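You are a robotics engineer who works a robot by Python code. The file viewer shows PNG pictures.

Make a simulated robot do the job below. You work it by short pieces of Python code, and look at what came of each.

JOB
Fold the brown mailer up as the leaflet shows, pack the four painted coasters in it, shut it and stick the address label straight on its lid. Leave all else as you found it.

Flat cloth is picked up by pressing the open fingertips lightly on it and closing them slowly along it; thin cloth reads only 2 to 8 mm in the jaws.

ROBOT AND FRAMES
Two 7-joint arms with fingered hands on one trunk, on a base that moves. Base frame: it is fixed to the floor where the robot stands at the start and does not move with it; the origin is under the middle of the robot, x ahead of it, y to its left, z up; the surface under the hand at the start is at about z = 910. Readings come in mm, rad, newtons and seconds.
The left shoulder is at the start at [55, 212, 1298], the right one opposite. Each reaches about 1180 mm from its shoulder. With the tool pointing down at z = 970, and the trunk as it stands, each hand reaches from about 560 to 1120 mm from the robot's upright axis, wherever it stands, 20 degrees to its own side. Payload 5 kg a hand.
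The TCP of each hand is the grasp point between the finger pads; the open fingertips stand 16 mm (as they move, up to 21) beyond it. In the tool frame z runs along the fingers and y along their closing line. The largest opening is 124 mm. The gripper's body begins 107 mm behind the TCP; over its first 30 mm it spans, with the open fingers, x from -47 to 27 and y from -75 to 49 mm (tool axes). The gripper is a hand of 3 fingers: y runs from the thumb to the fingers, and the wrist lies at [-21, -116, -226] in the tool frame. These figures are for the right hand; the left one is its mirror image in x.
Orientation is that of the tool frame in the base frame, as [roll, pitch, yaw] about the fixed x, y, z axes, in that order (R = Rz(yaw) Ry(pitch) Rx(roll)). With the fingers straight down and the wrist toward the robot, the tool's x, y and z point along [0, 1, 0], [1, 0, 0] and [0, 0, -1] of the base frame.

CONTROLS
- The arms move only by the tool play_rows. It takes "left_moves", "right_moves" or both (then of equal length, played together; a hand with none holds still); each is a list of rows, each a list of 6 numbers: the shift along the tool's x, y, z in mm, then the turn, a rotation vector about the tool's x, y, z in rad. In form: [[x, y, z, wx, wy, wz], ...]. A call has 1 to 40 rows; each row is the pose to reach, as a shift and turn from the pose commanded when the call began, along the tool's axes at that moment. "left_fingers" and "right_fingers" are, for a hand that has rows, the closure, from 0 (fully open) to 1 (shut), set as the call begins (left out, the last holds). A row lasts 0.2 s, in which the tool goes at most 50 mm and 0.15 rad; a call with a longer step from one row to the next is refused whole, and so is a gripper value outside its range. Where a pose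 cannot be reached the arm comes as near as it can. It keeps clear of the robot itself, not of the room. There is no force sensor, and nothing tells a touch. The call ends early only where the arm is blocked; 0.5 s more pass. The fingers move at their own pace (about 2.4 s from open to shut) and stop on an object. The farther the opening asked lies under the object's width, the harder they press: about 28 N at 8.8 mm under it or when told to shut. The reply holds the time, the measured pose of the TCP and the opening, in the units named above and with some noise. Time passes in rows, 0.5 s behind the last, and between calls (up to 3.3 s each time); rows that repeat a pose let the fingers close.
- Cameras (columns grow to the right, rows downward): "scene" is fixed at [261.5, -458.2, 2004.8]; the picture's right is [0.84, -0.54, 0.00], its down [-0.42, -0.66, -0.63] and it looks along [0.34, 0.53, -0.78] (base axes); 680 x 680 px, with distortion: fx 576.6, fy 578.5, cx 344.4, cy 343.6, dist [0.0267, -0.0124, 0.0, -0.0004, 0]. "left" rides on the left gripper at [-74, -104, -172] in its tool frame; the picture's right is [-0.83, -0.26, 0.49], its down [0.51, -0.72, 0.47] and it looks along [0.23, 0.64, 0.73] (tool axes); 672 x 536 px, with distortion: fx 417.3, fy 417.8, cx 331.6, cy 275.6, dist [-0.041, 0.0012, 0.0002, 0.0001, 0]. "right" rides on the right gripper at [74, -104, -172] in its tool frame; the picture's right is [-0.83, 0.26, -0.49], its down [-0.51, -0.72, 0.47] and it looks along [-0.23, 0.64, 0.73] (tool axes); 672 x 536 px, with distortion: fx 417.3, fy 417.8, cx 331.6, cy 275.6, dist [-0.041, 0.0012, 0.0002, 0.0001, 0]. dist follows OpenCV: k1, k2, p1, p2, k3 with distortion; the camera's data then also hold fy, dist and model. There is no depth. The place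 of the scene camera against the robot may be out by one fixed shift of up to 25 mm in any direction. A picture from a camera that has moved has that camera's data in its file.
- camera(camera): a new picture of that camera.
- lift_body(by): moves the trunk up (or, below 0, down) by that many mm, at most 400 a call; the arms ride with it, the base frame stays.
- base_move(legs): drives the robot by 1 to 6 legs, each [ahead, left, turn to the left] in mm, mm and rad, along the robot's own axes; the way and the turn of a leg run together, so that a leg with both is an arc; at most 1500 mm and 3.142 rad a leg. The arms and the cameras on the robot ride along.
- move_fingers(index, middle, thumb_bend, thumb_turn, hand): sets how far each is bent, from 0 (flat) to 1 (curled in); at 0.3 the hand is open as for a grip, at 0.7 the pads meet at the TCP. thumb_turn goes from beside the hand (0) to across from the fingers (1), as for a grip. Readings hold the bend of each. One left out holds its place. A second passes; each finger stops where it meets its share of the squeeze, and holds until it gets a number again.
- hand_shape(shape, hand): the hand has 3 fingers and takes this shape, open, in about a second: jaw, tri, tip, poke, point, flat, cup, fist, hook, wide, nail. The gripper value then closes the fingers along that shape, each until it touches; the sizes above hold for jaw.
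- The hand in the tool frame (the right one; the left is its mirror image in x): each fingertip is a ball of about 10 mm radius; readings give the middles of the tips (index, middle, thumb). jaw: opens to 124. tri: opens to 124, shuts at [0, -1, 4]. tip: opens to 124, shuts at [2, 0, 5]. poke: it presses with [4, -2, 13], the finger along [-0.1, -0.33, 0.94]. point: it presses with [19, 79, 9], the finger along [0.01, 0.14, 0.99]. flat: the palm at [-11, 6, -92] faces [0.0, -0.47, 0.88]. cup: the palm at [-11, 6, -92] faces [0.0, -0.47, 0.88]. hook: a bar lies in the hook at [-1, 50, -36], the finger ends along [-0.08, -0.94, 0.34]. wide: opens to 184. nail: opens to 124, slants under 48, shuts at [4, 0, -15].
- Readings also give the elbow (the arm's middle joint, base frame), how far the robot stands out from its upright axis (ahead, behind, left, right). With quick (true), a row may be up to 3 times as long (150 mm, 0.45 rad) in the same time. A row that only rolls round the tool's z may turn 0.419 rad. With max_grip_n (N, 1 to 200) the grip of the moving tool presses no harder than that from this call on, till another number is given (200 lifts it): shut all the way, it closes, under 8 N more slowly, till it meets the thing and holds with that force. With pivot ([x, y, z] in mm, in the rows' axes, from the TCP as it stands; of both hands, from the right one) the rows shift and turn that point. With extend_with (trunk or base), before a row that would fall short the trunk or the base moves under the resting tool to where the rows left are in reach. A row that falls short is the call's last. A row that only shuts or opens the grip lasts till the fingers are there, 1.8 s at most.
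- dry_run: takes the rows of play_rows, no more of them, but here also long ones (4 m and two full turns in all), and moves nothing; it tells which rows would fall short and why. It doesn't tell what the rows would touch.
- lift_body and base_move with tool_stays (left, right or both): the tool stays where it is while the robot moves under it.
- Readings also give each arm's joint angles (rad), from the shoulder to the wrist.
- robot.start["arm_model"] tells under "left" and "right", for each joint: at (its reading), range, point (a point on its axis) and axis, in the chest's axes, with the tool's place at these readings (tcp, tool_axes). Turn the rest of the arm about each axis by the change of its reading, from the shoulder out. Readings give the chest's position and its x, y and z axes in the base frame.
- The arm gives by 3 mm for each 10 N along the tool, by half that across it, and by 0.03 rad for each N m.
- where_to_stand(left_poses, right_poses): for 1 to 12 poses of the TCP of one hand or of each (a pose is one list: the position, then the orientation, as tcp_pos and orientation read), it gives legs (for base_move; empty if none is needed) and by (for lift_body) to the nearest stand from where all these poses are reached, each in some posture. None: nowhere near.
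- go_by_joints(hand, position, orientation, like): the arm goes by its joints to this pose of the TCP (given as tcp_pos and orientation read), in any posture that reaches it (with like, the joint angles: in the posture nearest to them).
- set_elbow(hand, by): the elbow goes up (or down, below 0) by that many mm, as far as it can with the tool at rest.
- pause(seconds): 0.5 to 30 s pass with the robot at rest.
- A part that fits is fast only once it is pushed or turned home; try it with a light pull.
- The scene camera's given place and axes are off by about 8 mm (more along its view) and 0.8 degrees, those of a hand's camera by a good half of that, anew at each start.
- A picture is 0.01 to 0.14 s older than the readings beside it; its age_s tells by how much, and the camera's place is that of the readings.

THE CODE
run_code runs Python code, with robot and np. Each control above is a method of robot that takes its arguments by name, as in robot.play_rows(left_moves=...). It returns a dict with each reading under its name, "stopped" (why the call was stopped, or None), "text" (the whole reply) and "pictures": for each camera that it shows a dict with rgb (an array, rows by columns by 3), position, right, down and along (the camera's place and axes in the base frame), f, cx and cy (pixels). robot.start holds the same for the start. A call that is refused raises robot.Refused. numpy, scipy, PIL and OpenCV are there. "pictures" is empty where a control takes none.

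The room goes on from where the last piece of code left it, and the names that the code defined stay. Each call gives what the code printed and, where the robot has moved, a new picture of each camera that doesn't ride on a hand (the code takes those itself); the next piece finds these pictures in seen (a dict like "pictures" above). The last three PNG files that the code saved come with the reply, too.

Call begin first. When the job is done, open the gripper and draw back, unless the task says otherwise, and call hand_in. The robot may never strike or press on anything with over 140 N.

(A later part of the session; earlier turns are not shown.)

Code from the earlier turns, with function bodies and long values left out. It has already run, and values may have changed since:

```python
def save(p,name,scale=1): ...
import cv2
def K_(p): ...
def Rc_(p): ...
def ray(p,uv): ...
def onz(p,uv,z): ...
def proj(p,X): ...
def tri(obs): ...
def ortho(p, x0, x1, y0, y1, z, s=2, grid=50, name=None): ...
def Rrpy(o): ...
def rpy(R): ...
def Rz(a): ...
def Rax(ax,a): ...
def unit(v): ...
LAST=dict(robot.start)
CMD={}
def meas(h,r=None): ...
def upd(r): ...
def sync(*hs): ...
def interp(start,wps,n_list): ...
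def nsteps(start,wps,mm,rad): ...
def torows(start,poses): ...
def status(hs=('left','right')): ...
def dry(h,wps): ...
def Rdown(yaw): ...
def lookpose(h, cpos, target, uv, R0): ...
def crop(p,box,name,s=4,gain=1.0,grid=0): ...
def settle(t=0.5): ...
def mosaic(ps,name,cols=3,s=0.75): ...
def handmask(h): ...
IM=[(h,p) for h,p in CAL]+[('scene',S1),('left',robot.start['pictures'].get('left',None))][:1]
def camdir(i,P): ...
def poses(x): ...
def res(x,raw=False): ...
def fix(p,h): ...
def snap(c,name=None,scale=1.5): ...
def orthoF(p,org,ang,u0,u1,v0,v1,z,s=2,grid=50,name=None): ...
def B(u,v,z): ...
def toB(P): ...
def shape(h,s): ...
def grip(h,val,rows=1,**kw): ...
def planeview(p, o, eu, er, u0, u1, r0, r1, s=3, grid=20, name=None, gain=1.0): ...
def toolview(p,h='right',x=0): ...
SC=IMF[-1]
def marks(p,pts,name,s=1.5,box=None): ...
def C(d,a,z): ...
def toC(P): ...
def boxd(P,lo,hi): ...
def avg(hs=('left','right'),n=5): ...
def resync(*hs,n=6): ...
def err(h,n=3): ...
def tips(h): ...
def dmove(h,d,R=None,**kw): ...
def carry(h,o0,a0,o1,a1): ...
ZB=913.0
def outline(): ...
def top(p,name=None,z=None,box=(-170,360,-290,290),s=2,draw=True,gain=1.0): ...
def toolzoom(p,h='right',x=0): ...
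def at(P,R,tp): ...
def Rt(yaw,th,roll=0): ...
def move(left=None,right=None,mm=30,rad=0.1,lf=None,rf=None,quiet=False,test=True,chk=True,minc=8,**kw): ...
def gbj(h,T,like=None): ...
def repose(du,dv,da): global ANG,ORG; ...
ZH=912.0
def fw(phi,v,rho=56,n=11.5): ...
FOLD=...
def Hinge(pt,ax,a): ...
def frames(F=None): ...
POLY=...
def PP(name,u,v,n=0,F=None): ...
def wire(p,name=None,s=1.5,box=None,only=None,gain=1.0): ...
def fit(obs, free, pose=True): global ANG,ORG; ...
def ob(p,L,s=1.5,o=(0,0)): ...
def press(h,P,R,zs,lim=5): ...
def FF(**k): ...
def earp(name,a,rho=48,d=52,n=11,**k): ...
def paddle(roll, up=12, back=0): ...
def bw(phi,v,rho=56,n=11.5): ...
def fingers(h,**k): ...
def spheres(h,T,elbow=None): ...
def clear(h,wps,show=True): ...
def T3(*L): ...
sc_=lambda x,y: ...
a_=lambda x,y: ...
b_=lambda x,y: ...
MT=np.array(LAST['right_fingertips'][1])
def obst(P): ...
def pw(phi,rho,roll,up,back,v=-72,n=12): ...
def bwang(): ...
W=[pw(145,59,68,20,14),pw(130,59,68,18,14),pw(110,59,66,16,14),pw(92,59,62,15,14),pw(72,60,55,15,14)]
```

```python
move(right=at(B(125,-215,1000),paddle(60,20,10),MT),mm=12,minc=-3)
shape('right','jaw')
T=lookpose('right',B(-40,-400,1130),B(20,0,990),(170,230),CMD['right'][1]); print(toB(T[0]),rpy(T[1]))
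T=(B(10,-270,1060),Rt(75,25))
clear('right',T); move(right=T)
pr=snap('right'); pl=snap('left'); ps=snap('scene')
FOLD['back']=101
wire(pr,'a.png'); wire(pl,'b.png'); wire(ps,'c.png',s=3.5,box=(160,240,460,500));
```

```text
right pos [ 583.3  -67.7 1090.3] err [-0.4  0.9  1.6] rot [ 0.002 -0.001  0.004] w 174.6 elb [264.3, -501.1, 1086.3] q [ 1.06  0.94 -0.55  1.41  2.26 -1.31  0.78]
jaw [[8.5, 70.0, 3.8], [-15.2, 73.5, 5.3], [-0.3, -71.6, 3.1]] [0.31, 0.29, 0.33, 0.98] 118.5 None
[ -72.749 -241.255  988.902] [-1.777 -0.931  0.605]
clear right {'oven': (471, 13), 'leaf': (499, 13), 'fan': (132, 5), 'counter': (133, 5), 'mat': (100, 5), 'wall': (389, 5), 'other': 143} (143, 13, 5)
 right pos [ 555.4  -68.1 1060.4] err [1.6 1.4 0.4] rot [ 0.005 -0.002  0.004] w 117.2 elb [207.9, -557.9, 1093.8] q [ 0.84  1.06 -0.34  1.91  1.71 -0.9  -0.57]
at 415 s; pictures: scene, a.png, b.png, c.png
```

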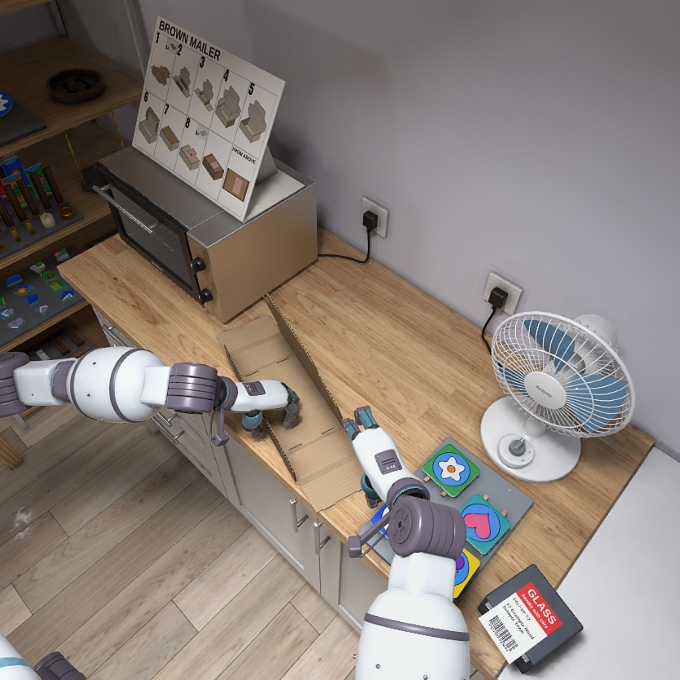

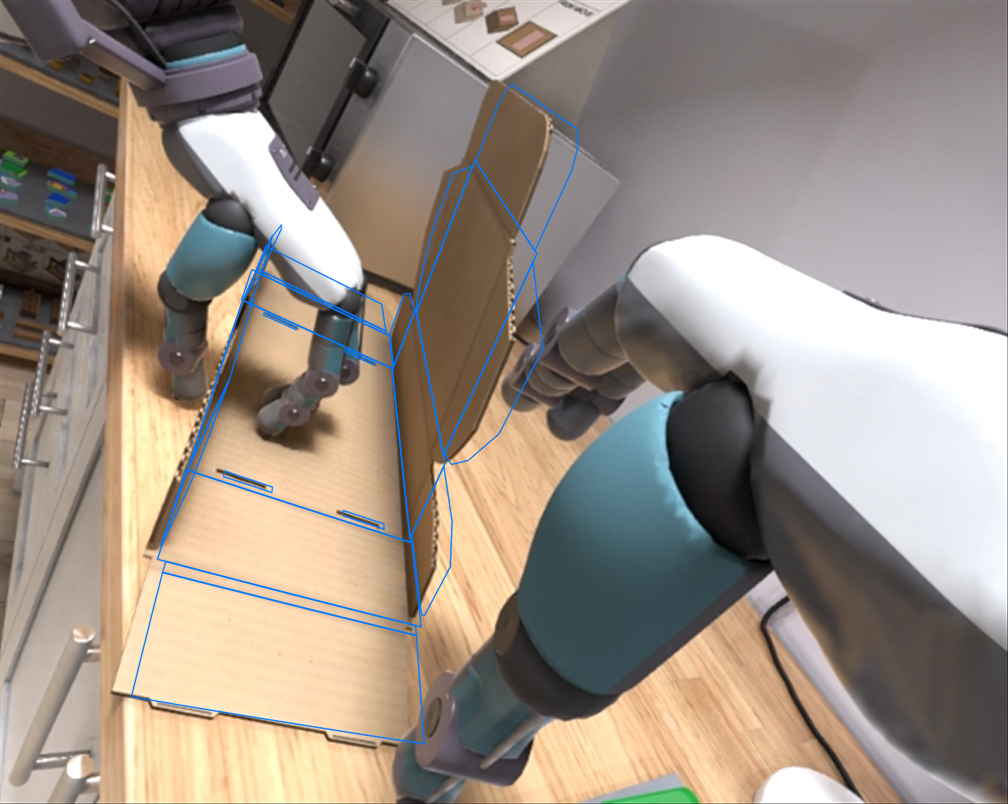

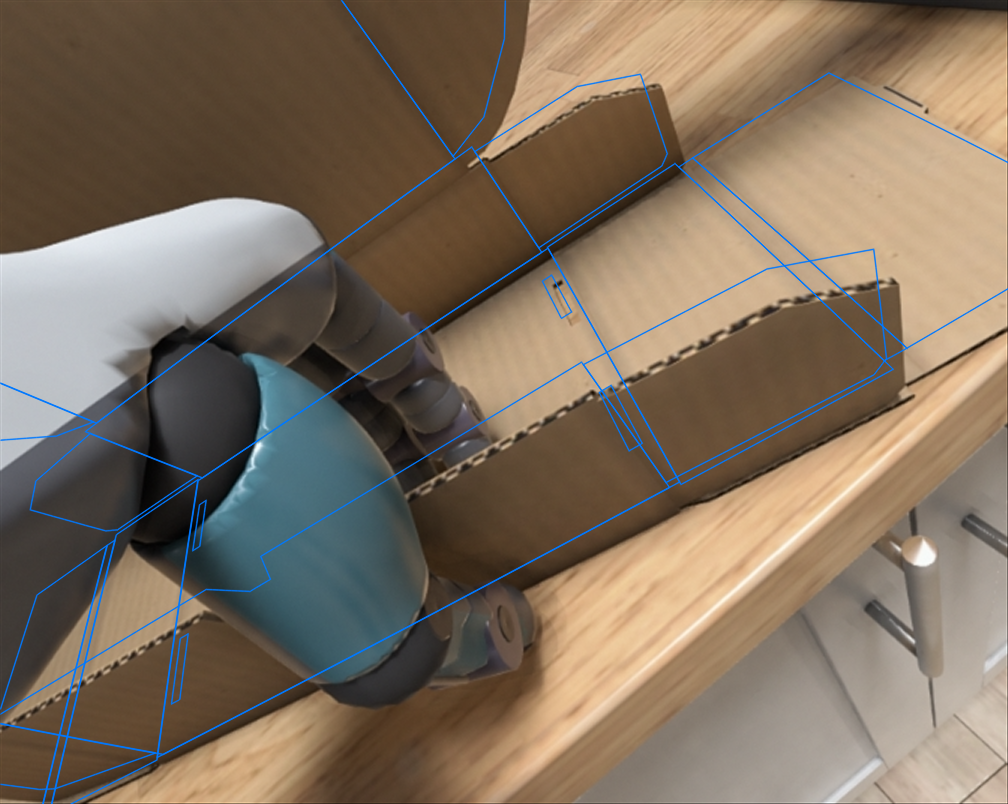

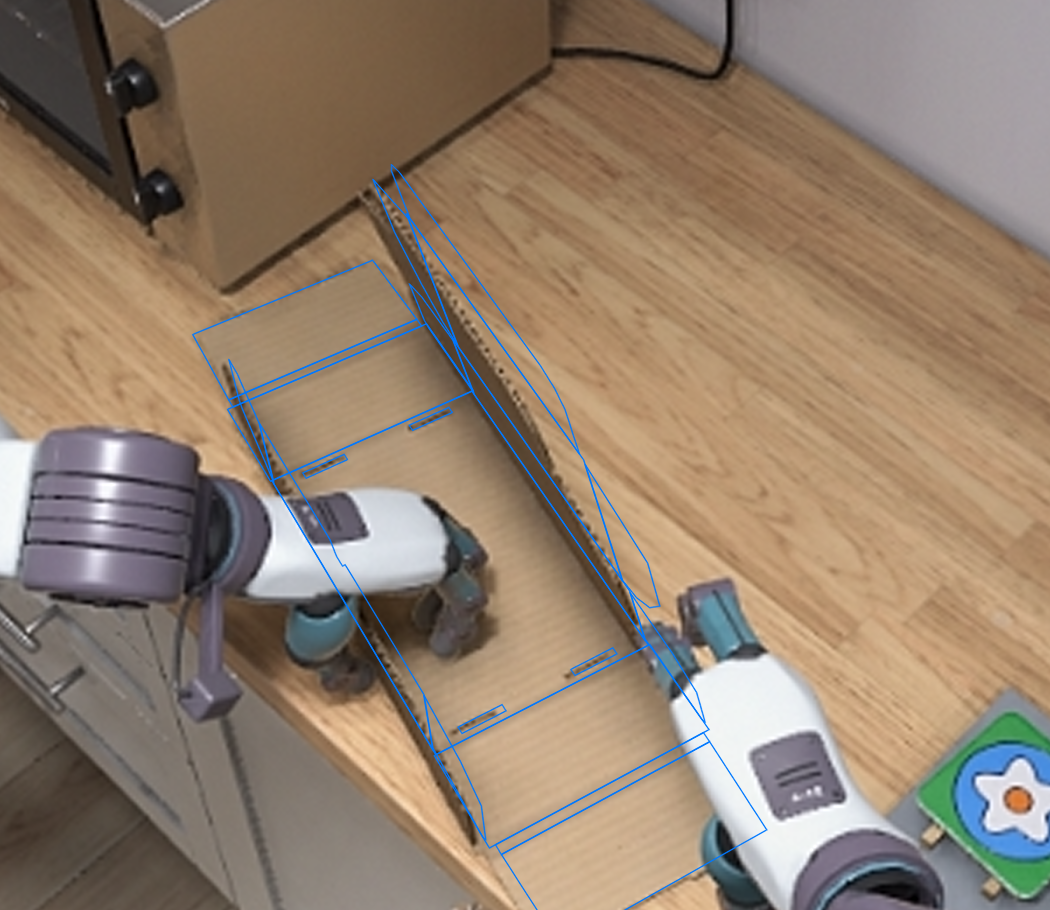

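```python
fit(ob(pr,[((338,511),'base',24,-106),((382,526),'base',54,-106),((217,470),'base',-54,-106),((113,692),'inR',-69,-256),((436,462),'lid',144,-104),((514,241),'lid',285,-104),((514,338),'dustR',258,-163),((433,566),'earBR',125,-182),((178,479),'earFR',-125,-182),((446,171),'dustL',258,163)])
 +ob(ps,[((451,409),'base',54,111),((346,456),'base',-24,111),((608,657),'base',54,-106),((452,732),'base',-54,-106),((225,367),'earFL',-125,182),((474,843),'earFR',-82,-182)],3.5,(160,240)),['back','front','lid','dustR','earBR','earFL'])
wire(pr,'a.png'); print(toB(tips('left')))
```

```text
ORG [549.582 198.772   0.   ] C [581.65   56.866   0.   ] ANG -2.82 {'back': np.float64(102.5), 'front': np.float64(88.5), 'lid': np.float64(2.4), 'dustR': np.float64(1.9), 'earBR': np.float64(3.0), 'earFL': np.float64(0.1)} res [-0.2 -0.  -2.1 -0.5  0.9 -0.4 -0.6  0.9  0.8 -5.3 -0.9  2.9 -0.6  2.3 -0.1  0.5 -0.1  0.3 -0.   0.6  0.6  0.   0.3 -0.5  0.6 -0.9  0.3 -0.6 -0.7 -1.7  0.9
  0.2]
[[-34.735 -54.384 926.003]
 [-35.816 -31.206 926.014]
 [-90.338 -48.213 922.403]]
at 415 s; pictures: a.png
```

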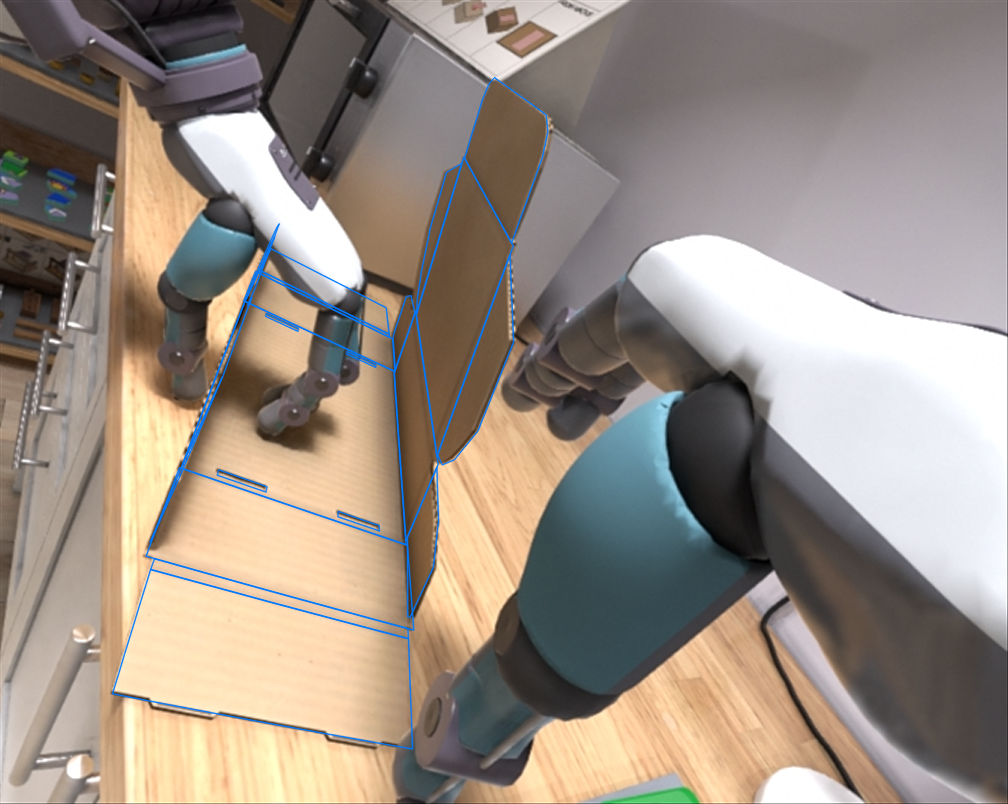

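```python
SHAPE={'left':'jaw','right':'jaw'}
_shape=shape
def shape(h,s):
    r=_shape(h,s); SHAPE[h]=s; return r
def handpts(h,shp=None,yt=None):
    s=1 if h=='right' else -1; shp=shp or SHAPE[h]; t=np.array(LAST[h+'_fingertips'],float)*[s,1,1]
    L={'palm1':(-5,40,-102,20),'palm2':(-8,0,-118,30),'palm3':(-10,-45,-140,34),'fl':(-15,-80,-175,42),'wrist':(-21,-116,-226,66),'cam':(74,-104,-172,22),'mcpI':(12,50,-100,14),'mcpM':(-22,50,-100,14)}
    if shp=='poke':
        L.update(tipI=(*t[0],10),dipI=(7,17,-10,11),pipI=(10,35,-39,12),pipM=(-20,36,-37,12),dipM=(-15,0,-38,11),tmcp=(14,-36,-60,15),tip_=(18,-4,-30,12),tmid=(16,-20,-45,12),ttip=(20,18,-42,11),tmeta=(8,-28,-95,23))
    else:
        y=yt if yt is not None else (t[0,1]+t[1,1]-2*t[2,1])/4
        I=lambda v:np.interp(y,[8,20,40,72],v)
        L.update(tipI=(8.5,y,5,10),tipM=(-15.5,y,5,10),tipT=(0,-y,3,10),dipI=(10,I([26,42,58,81]),-10,11),dipM=(-18,I([26,42,58,81]),-10,11),pipI=(11,I([39,55,67,73]),-41,12),pipM=(-20,I([39,55,67,73]),-41,12),
                 proxI=(11,I([44,52,58,62]),-70,12),proxM=(-21,I([44,52,58,62]),-70,12),tip_=(0,-I([18,31,48,64]),-19,12),tmid=(0,-I([26,38,49,57]),-40,11),tmcp=(0,-I([35,45,50,50]),-61,15),tmeta=(3,-I([28,32,34,34]),-97,23))
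    A=np.array(list(L.values()),float); A[:,0]*=s
    return list(L),A[:,:3],A[:,3]
def paneldist(P,k,F=None):
    T=frames(F)[k]; Q=toB(P)-[0,0,ZB]; Q=(Q-T[:3,3])@T[:3,:3]
    pl=np.array(POLY[k],np.float32)
    d=np.array([max(0,-cv2.pointPolygonTest(pl,(float(a),float(b)),True)) for a,b in Q[:,:2]])
    return np.hypot(d,np.maximum(np.abs(Q[:,2]+1.3)-1.3,0))
def boxclear(h,T,F=None,lim=8,shp=None,yt=None,tag=''):
    n,P,r=handpts(h,shp,yt); P=T[0]+P@T[1].T; out=[]
    for k in POLY:
        d=paneldist(P,k,F)-r
        out+=[(k,n[i],round(float(d[i]))) for i in np.argsort(d)[:2] if d[i]<lim]
    print(tag,out); return out
def handhand(TL,TR,ytl=None,ytr=None,sl=None,sr=None):
    n,P,r=handpts('left',sl,ytl); m,Q,q=handpts('right',sr,ytr); P=TL[0]+P@TL[1].T; Q=TR[0]+Q@TR[1].T
    D=np.linalg.norm(P[:,None]-Q,axis=2)-r[:,None]-q; i,j=np.unravel_index(D.argmin(),D.shape); return round(float(D.min())),n[i],m[j]
move(left=[(B(-62,-48,945),Rt(0,3)),(B(-62,-48,1010),Rt(0,3))],mm=10,quiet=True)
HL=(B(-15,35,924),Rt(-70,0)); boxclear('left',HL,yt=50); boxclear('left',(HL[0]+[0,0,90],HL[1]),yt=50)
move(left=(B(-20,35,1010),Rt(-70,0)),lf=0.35)
resync('left',n=4)
move(left=(B(-15,35,940),Rt(-70,0)),mm=12,quiet=True)
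press('left',B(-15,35,0),Rt(-70,0),[927,923],lim=7)
shape('right','poke'); settle(1.5); print(LAST['right_fingertips'])
wire(snap('left'),'a.png'); wire(snap('right'),'b.png');
```

```text
[('base', 'tipM', -4), ('base', 'tipI', -4), ('tuck', 'wrist', 4)]
 [('lid', 'mcpM', -13), ('lid', 'proxM', -6), ('tuck', 'mcpM', -10), ('tuck', 'palm2', -5)]
 left pos [ 532.1  237.  1010.7] err [0.8 2.3 0.7] rot [0.001 0.005 0.004] w 78.8 elb [114.4, 490.7, 1118.1] q [ 1.5   0.46 -0.95  1.41  1.56 -1.44 -0.82]
resync left [0.6 2.4 1. ] [0.006 0.005 0.008]
927 [ 0.2 -2.4  0.7] [-0.003 -0.005 -0.006] [[-9.4, 50.4, 4.8], [15.4, 49.3, 4.2], [0.4, -51.7, 3.0]]
923 [ 0.2 -2.3  4.7] [-0.006 -0.011 -0.004] [[-9.4, 50.4, 4.8], [15.8, 50.1, 4.8], [0.0, -50.6, 3.5]]
poke [[4.2, 7.8, 6.4], [-13.4, -3.8, -52.1], [14.7, -1.3, -44.5]] [0.65, 0.91, 1.0, 0.94] 0.1 None
[[5.0, 1.7, 3.3], [-12.7, -3.3, -57.4], [8.0, -4.2, -49.8]]
at 434 s; pictures: scene, a.png, b.png
```

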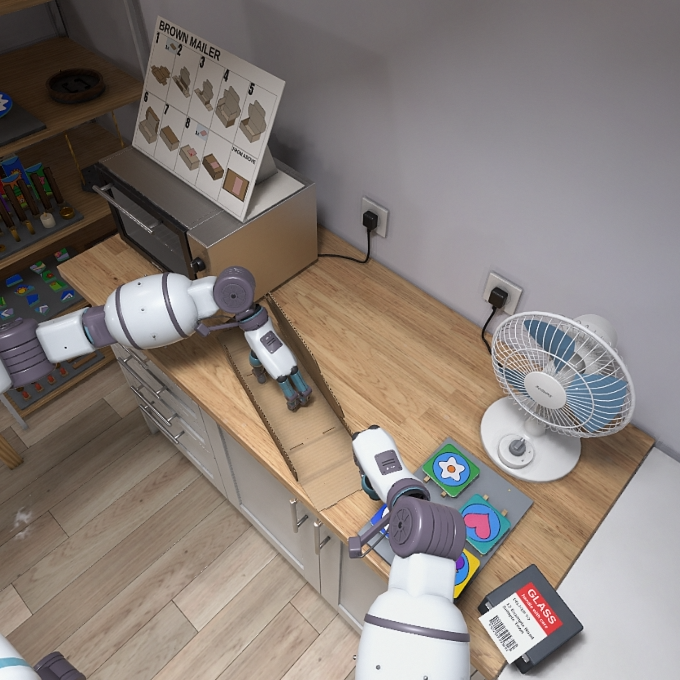

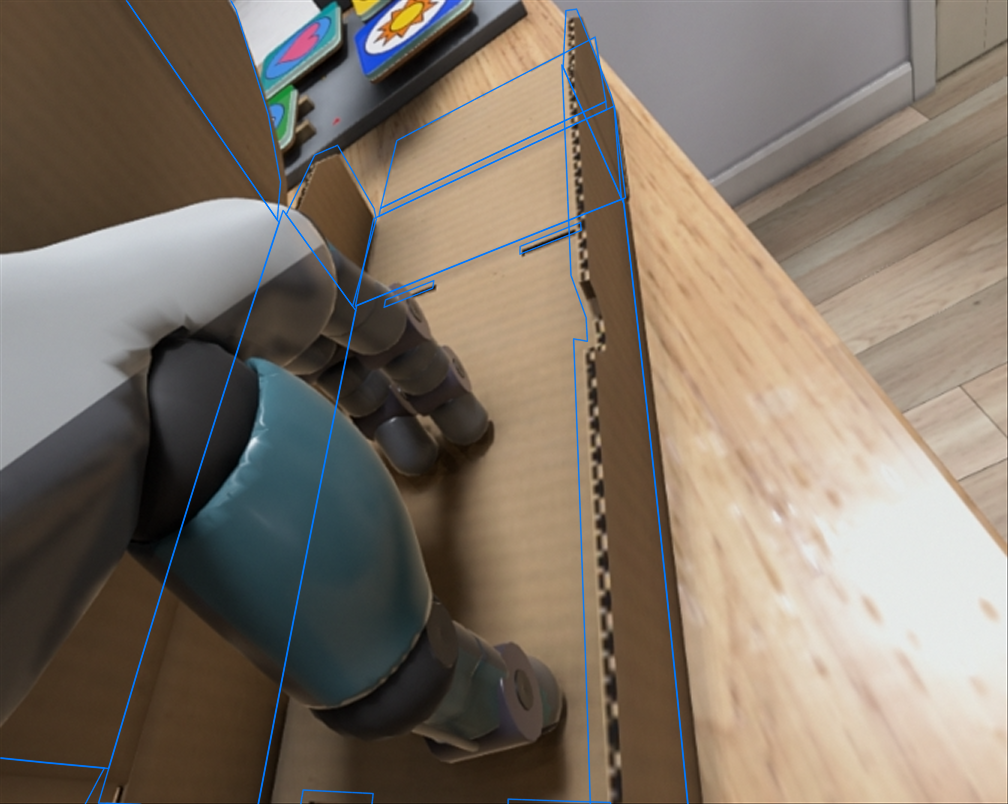

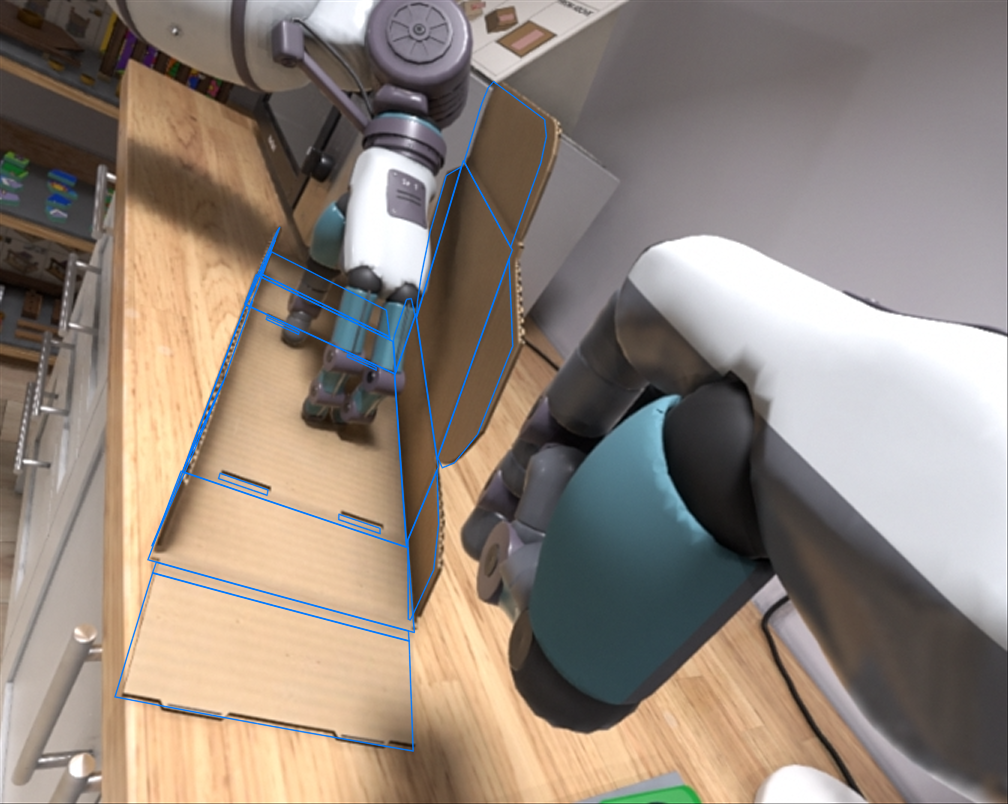

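```python
pr=snap('right')
fit(ob(pr,[((340,513),'base',24,-106),((383,527),'base',54,-106),((222,471),'base',-54,-106),((122,695),'inR',-69,-256),((441,465),'lid',144,-104),((521,244),'lid',285,-104),((441,566),'earBR',125,-182)]),['back','lid'])
PKR=np.array(LAST['right_fingertips'][0])
Rp=Rt(35,45)
def bwi(a,v=-88,rho=56): return PP('back',74+rho,v,10.5,FF(back=a))
W=[at(B(10,-190,1030),Rt(50,40),PKR),at(B(20,-110,985),Rp,PKR),at(bwi(112),Rp,PKR),at(bwi(100),Rp,PKR),at(bwi(86),Rp,PKR)]
for T,a in zip(W,[102,102,102,100,86]): boxclear('right',T,FF(back=a),tag=handhand(CMD['left'],T))
clear('right',W);
```

```text
ORG [550.628 200.275   0.   ] C [583.035  58.065   0.   ] ANG -2.52 {'back': np.float64(100.2), 'lid': np.float64(4.7)} res [ 0.5 -0.2 -1.1 -0.3  0.4  0.9 -0.3 -0.1  1.5 -5.4 -1.5  5.2 -1.   1.5]
(147, 'pipI', 'tipI') []
(59, 'pipI', 'tipI') [('dustR', 'pipM', -2), ('dustR', 'mcpM', 7)]
(38, 'pipI', 'tip_') [('back', 'dipI', 6), ('lid', 'pipM', -5), ('lid', 'pipI', 2), ('dustR', 'pipM', -10), ('dustR', 'mcpM', -9)]
(44, 'pipI', 'tip_') [('back', 'dipI', -1), ('back', 'tipI', 0), ('lid', 'pipI', -6), ('lid', 'dipI', -5), ('dustR', 'mcpM', -14), ('dustR', 'palm1', -3)]
(50, 'pipM', 'tip_') [('back', 'tipI', 1), ('back', 'dipI', 3), ('lid', 'pipM', -5), ('lid', 'dipI', 0), ('dustR', 'pipM', -12)]
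clear right {'oven': (364, 13), 'leaf': (409, 5), 'fan': (246, 5), 'counter': (67, 6), 'mat': (81, 0), 'wall': (405, 13), 'other': 68} (68, 13, 14)
at 434 s; pictures: none, as the robot has not moved
```

```python
Rp=Rt(25,72)
def lidi(a,l,v=-86,rho=140,n=10.5): return PP('lid',74+rho,v,n,FF(back=a,lid=l))
W=[at(B(-10,-200,1060),Rt(40,55),PKR),at(B(-10,-110,1050),Rp,PKR),at(lidi(107,4),Rp,PKR),at(lidi(100,4),Rp,PKR),at(lidi(92,0),Rp,PKR),at(lidi(86,-1),Rp,PKR)]
for T,a,l in zip(W,[100,100,100,100,92,86],[4,4,4,4,0,-1]): boxclear('right',T,FF(back=a,lid=l),tag=handhand(CMD['left'],T))
c=clear('right',W)
if c['other']>10:
    move(right=W[:3],mm=15); move(right=W[3:],mm=4)
    FOLD['back']=86;FOLD['lid']=-1; wire(snap('left'),'a.png')
    move(right=[W[2],W[1]],mm=8)
    FOLD['back']=90;FOLD['lid']=0; wire(snap('left'),'b.png'); wire(snap('scene'),'c.png',s=3.5,box=(160,240,460,500))
```

```text
(162, 'mcpI', 'tipI') []
(72, 'mcpI', 'tipI') []
(49, 'mcpI', 'tip_') []
(51, 'mcpI', 'tip_') [('lid', 'tipI', 1), ('lid', 'dipI', 3), ('dustR', 'pipM', 1)]
(59, 'mcpI', 'tip_') [('lid', 'tipI', 0), ('lid', 'dipI', 7)]
(64, 'mcpI', 'tmcp') [('lid', 'tipI', 1)]
clear right {'oven': (355, 13), 'leaf': (388, 13), 'fan': (251, 5), 'counter': (46, 0), 'mat': (92, 8), 'wall': (397, 13), 'other': 50} (50, 13, 5)
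 right pos [ 565.4  108.1 1041.9] err [1.5 0.6 1. ] rot [ 0.004 -0.     0.004] w 0.1 elb [-23.8, -176.6, 819.0] q [ 0.41 -0.04 -0.11  2.04 -0.26 -0.18  0.21]
 right pos [ 620.9  105.7 1054.2] err [1.  0.6 1.3] rot [ 0.004 -0.001  0.004] w 0.1 elb [39.6, -188.8, 826.9] q [ 0.52  0.02 -0.1   1.94 -0.32 -0.19  0.33]
 right pos [ 535.2   86.3 1050.5] err [0.9 1.5 1.1] rot [ 0.004 -0.     0.004] w 0.1 elb [-44.2, -210.0, 815.4] q [ 0.35  0.   -0.12  2.13 -0.33 -0.21  0.31]
at 445 s; pictures: scene, a.png, b.png, c.png
```

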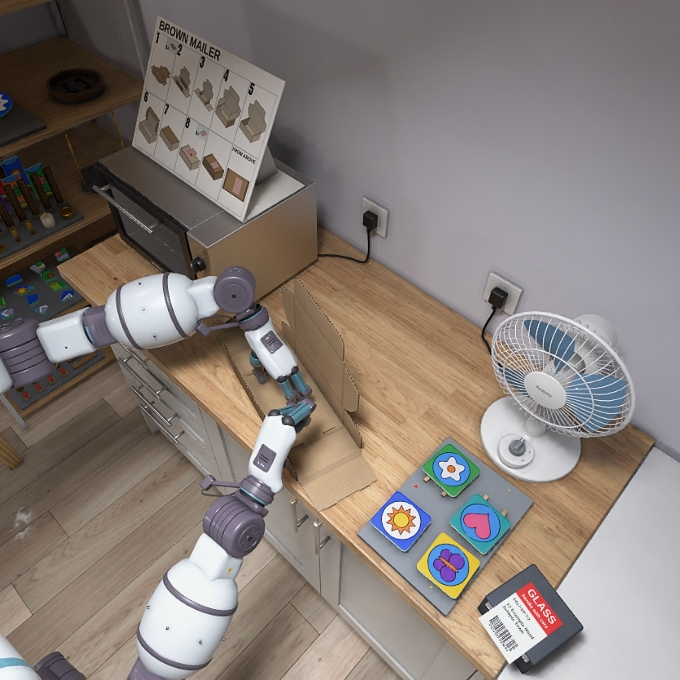

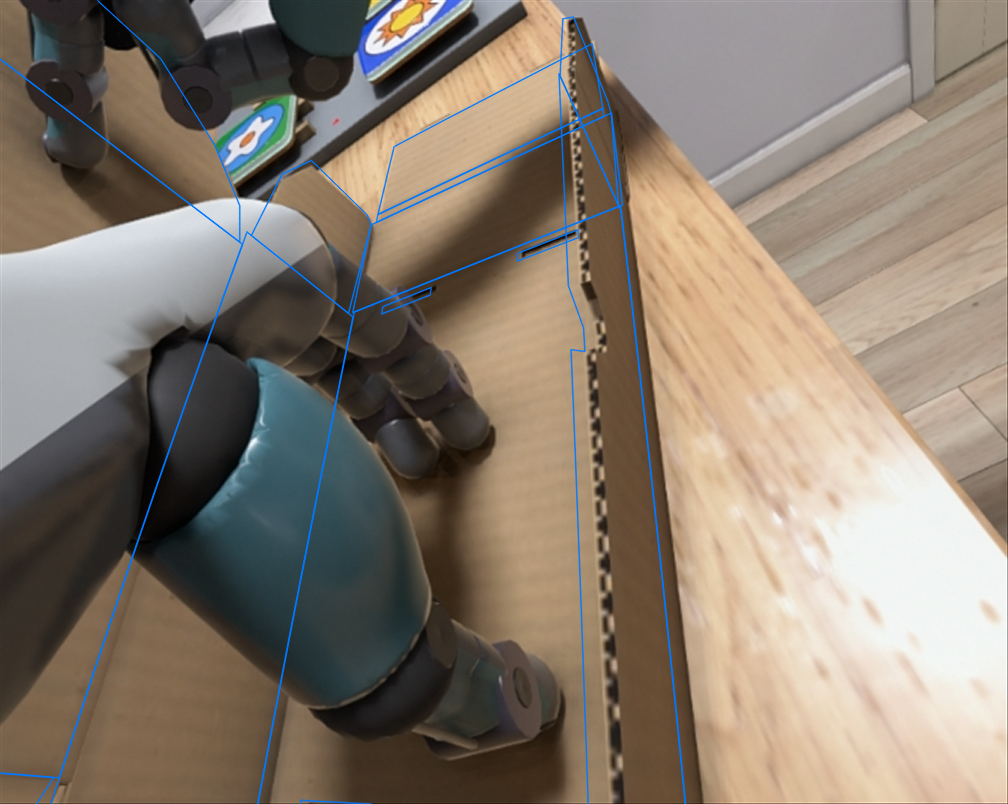

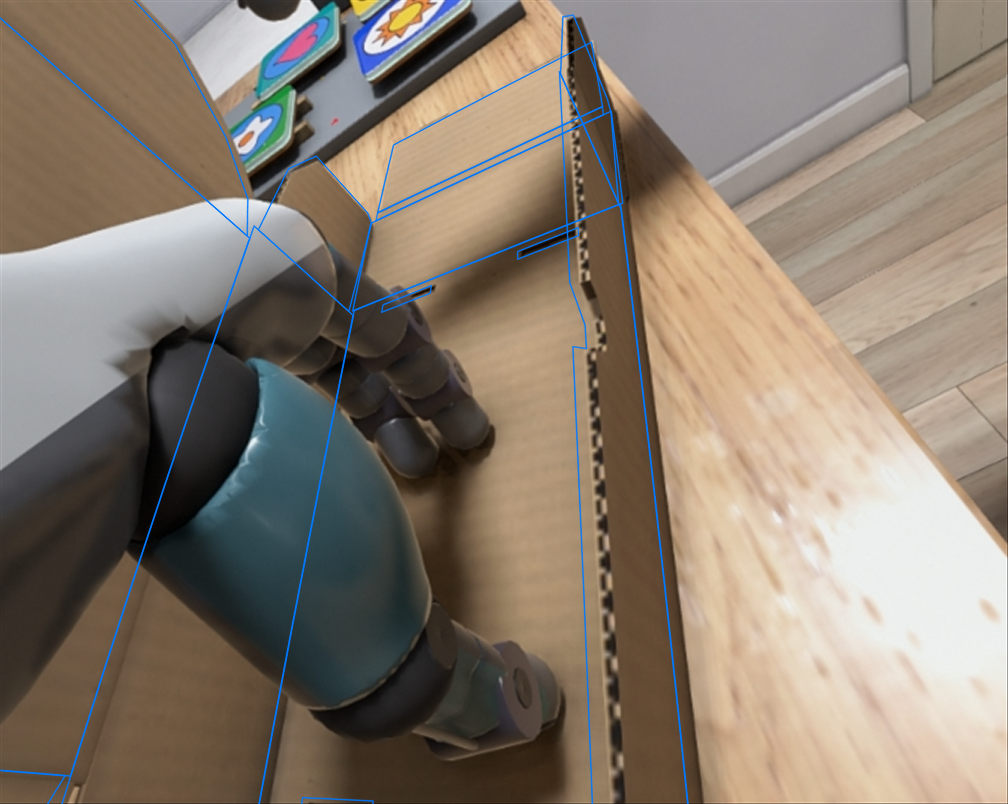

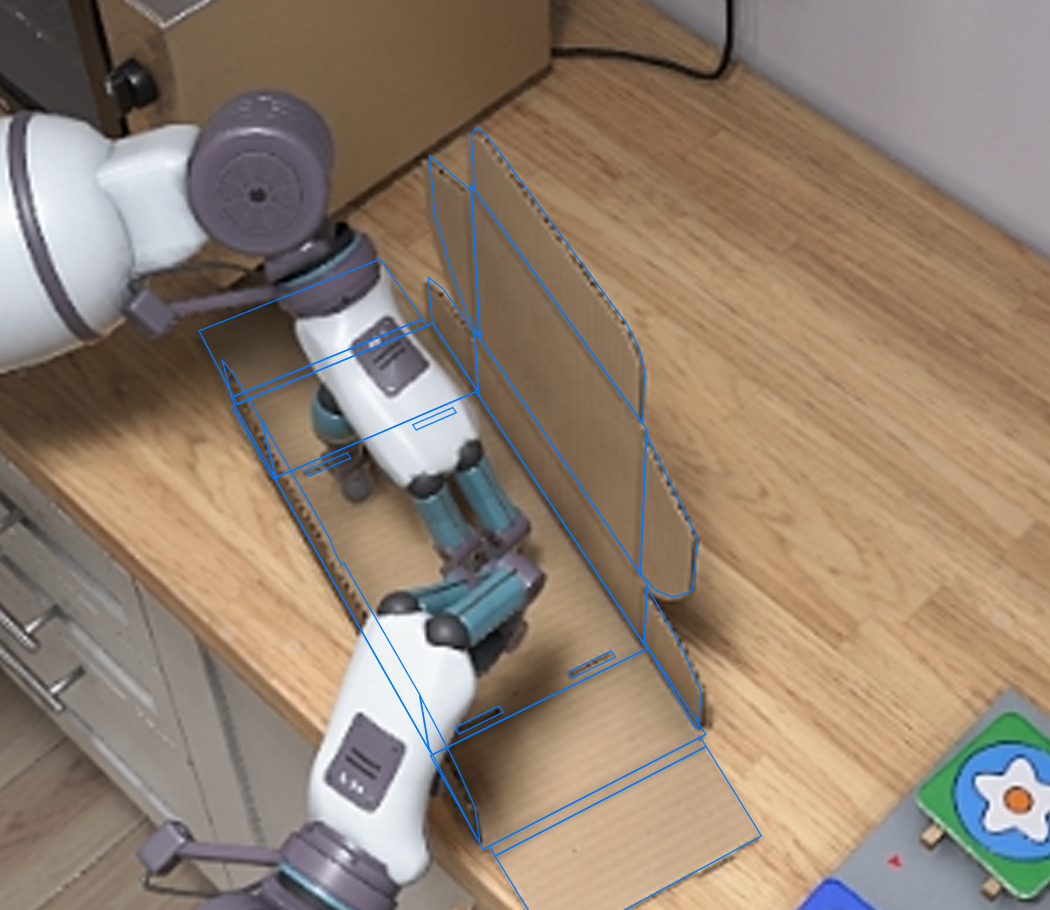

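```python
FOLD.update(back=89.5,lid=0,front=88,earBR=0,earFR=0,earFL=0,dustR=0)
def earpath(h,name,PKx,spec,rho=42,d=52):
    W=[]
    for a,yaw,th in spec:
        T=at(earp(name,a,rho,d,-13),Rt(yaw,th),PKx); W.append(T)
        hh=handhand(CMD['left'],T) if h=='right' else handhand(T,CMD['right'])
        boxclear(h,T,FF(**{name:max(a,0)}),lim=6,tag=(a,hh))
    return W
WF=earpath('right','earFR',PKR,[(-15,40,30),(0,40,30),(20,45,30),(40,50,30),(60,55,30),(80,60,30),(100,65,30),(115,68,30),(130,70,30)])
clear('right',WF)
WB=earpath('right','earBR',PKR,[(-20,95,45),(0,95,45),(20,92,45),(40,88,45),(60,84,42),(80,80,38),(100,76,35),(115,74,32),(130,72,30)],rho=40,d=55)
clear('right',WB);
```

```text
(-15, (129, 'pipI', 'dipI')) []
(0, (125, 'pipI', 'dipI')) [('earFR', 'dipI', -5), ('earFR', 'tipI', 0)]
(20, (117, 'pipI', 'dipI')) [('earFR', 'dipI', -6), ('earFR', 'tipI', 1)]
(40, (105, 'pipI', 'dipI')) [('earFR', 'dipI', -7), ('earFR', 'tipI', 1)]
(60, (90, 'pipI', 'dipI')) [('earFR', 'dipI', -8), ('earFR', 'tipI', 1)]
(80, (73, 'pipI', 'dipI')) [('earFR', 'dipI', -7), ('earFR', 'tipI', 1)]
(100, (54, 'pipI', 'dipI')) [('earFR', 'dipI', -6), ('earFR', 'tipI', 1)]
(115, (41, 'pipI', 'dipI')) [('earFR', 'dipI', -5), ('earFR', 'tipI', 1)]
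(130, (31, 'pipI', 'dipI')) [('earFR', 'dipI', -4), ('earFR', 'tip_', -1)]
clear right {'oven': (349, 13), 'leaf': (403, 5), 'fan': (299, 0), 'counter': (86, 6), 'mat': (89, 0), 'wall': (488, 5), 'other': 59} (59, 13, 13)
(-20, (131, 'pipM', 'dipI')) []
(0, (130, 'pipM', 'dipI')) [('earBR', 'dipI', -3), ('earBR', 'tipI', 1)]
(20, (125, 'pipM', 'dipI')) [('earBR', 'dipI', -3), ('earBR', 'tipI', 1)]
(40, (113, 'pipI', 'dipI')) [('earBR', 'dipI', -3), ('earBR', 'tipI', 1)]
(60, (96, 'pipI', 'dipI')) [('earBR', 'dipI', -4), ('earBR', 'tipI', 1)]
(80, (76, 'pipI', 'dipI')) [('earBR', 'dipI', -5), ('earBR', 'tipI', 1)]
(100, (55, 'pipI', 'dipI')) [('earBR', 'dipI', -5), ('earBR', 'tipI', 1)]
(115, (41, 'pipI', 'dipI')) [('earBR', 'dipI', -6), ('earBR', 'tipI', 1)]
(130, (30, 'pipI', 'dipI')) [('earBR', 'dipI', -5), ('earBR', 'tipI', 1)]
clear right {'oven': (358, 13), 'leaf': (396, 5), 'fan': (106, 0), 'counter': (-13, 10), 'mat': (-38, 9), 'wall': (359, 0), 'other': 60} (60, 13, 13)
at 445 s; pictures: none, as the robot has not moved
```

```python
p0=dict(IM[6][1]); p0.update(position=np.array([546.4,-256.7,1266.7]),right=np.array([0.2612,-0.8297,0.4934]),down=np.array([-0.7216,-0.5074,-0.471]),along=np.array([0.6411,-0.233,-0.7312])); p0=fix(p0,'right')
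X,e=tri([(p0,np.array([478,519])/1.5),(SC,(534,564))]); print(toC(X),e)
print(toC(onz(p0,np.array([[428,553],[358,722]])/1.5,911)))
crop(SC,(460,540,610,680),'a.png',6)
r=upd(robot.set_elbow(hand='right',by=150)); print(r['text'].split('time_s')[0]); status(['right'])
```

```text
[ 610.378 -526.294  988.286] [np.float64(1.4122487001092374), np.float64(1.4122487001094244)]
[[ 614.522 -529.913  911.   ]
 [ 509.955 -499.894  911.   ]]

right pos [ 534.7   86.7 1050.1] err [0.4 1.9 0.7] rot [ 0.004 -0.     0.004] w 0.1 elb [193.2, -456.0, 965.6] q [ 0.76  0.76 -0.87  2.13 -1.09 -0.94  1.62]
at 448 s; pictures: scene, a.png
```

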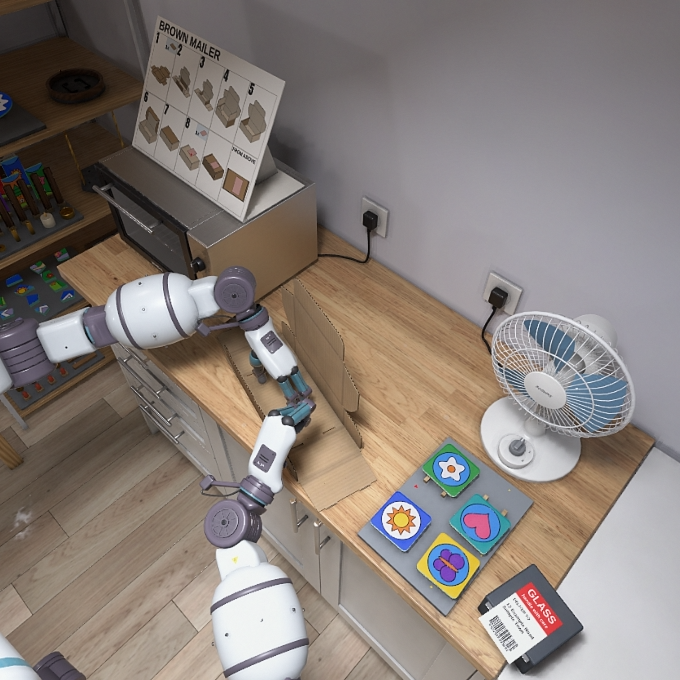

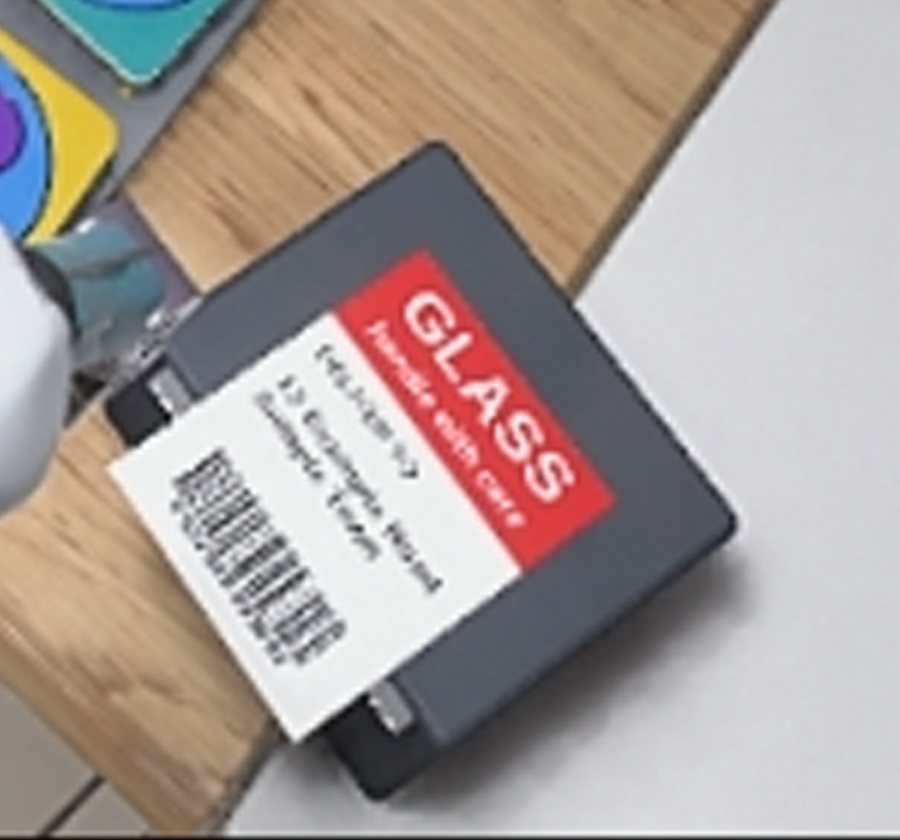

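```python
_ob2=obst
def obst(P):
    o=_ob2(P); o['disp']=boxd(toC(P),[455,-660,900],[620,-492,995]); return o
WF=earpath('right','earFR',PKR,[(-22,40,38),(0,40,38),(20,45,38),(40,50,38),(60,55,38),(80,60,38),(100,65,36),(115,68,34),(124,70,33)],rho=36)
move(right=at(B(-60,-170,1040),Rt(35,50),PKR))
move(right=(WF[0][0]+[0,0,70],WF[0][1])); move(right=WF[0],mm=15)
move(right=WF[1:],mm=5)
FOLD['earFR']=130; wire(snap('left'),'a.png')
move(right=WF[-2:3:-1],mm=7)
FOLD['earFR']=90; wire(snap('left'),'b.png'); wire(snap('right'),'c.png');
```

```text
(-22, (132, 'pipI', 'dipI')) []
(0, (128, 'pipI', 'dipI')) [('earFR', 'dipI', -3), ('earFR', 'tipI', 0)]
(20, (119, 'pipI', 'dipI')) [('earFR', 'dipI', -4), ('earFR', 'tipI', 0)]
(40, (107, 'pipI', 'dipI')) [('earFR', 'dipI', -5), ('earFR', 'tipI', 1)]
(60, (92, 'pipI', 'dipI')) [('earFR', 'dipI', -5), ('earFR', 'tipI', 1)]
(80, (75, 'pipI', 'dipI')) [('earFR', 'dipI', -5), ('earFR', 'tipI', 1)]
(100, (55, 'pipI', 'dipI')) [('earFR', 'dipI', -5), ('earFR', 'tipI', 1)]
(115, (42, 'pipI', 'dipI')) [('earFR', 'dipI', -5), ('earFR', 'tipI', 1)]
(124, (35, 'pipI', 'dipI')) [('earFR', 'dipI', -5), ('earFR', 'tipI', 1)]
 right pos [ 482.1   26.9 1040.8] err [-0.8 -0.  -0. ] rot [0.007 0.001 0.   ] w 0.1 elb [199.5, -556.7, 1080.8] q [ 0.82  1.08 -0.87  2.37 -0.43 -0.88  1.43]
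 right pos [ 440.1   44.7 1017.5] err [ 2.6  1.  -1.9] rot [ 0.008 -0.006  0.002] w 0.1 elb [220.5, -551.2, 1099.0] q [ 0.95  1.09 -0.97  2.43 -0.12 -0.93  1.25]
 right pos [437.9  43.5 949.7] err [ 0.4 -0.2  0.3] rot [ 0.001 -0.001  0.003] w 0.1 elb [202.3, -548.9, 1070.0] q [ 0.84  1.05 -1.    2.35 -0.29 -0.86  1.32]
 right pos [525.5 104.3 952.6] err [0.5 1.4 0. ] rot [0.006 0.001 0.001] w 0.1 elb [314.1, -506.4, 1202.7] q [ 1.6   1.05 -1.62  1.94  0.36 -0.13  0.95]
 right pos [509.6  48.5 951.5] err [ 0.3  1.4 -0.4] rot [0.003 0.    0.003] w 0.1 elb [229.6, -556.9, 1116.9] q [ 1.02  1.12 -1.05  2.12 -0.02 -0.38  1.17]
at 460 s; pictures: scene, a.png, b.png, c.png
```

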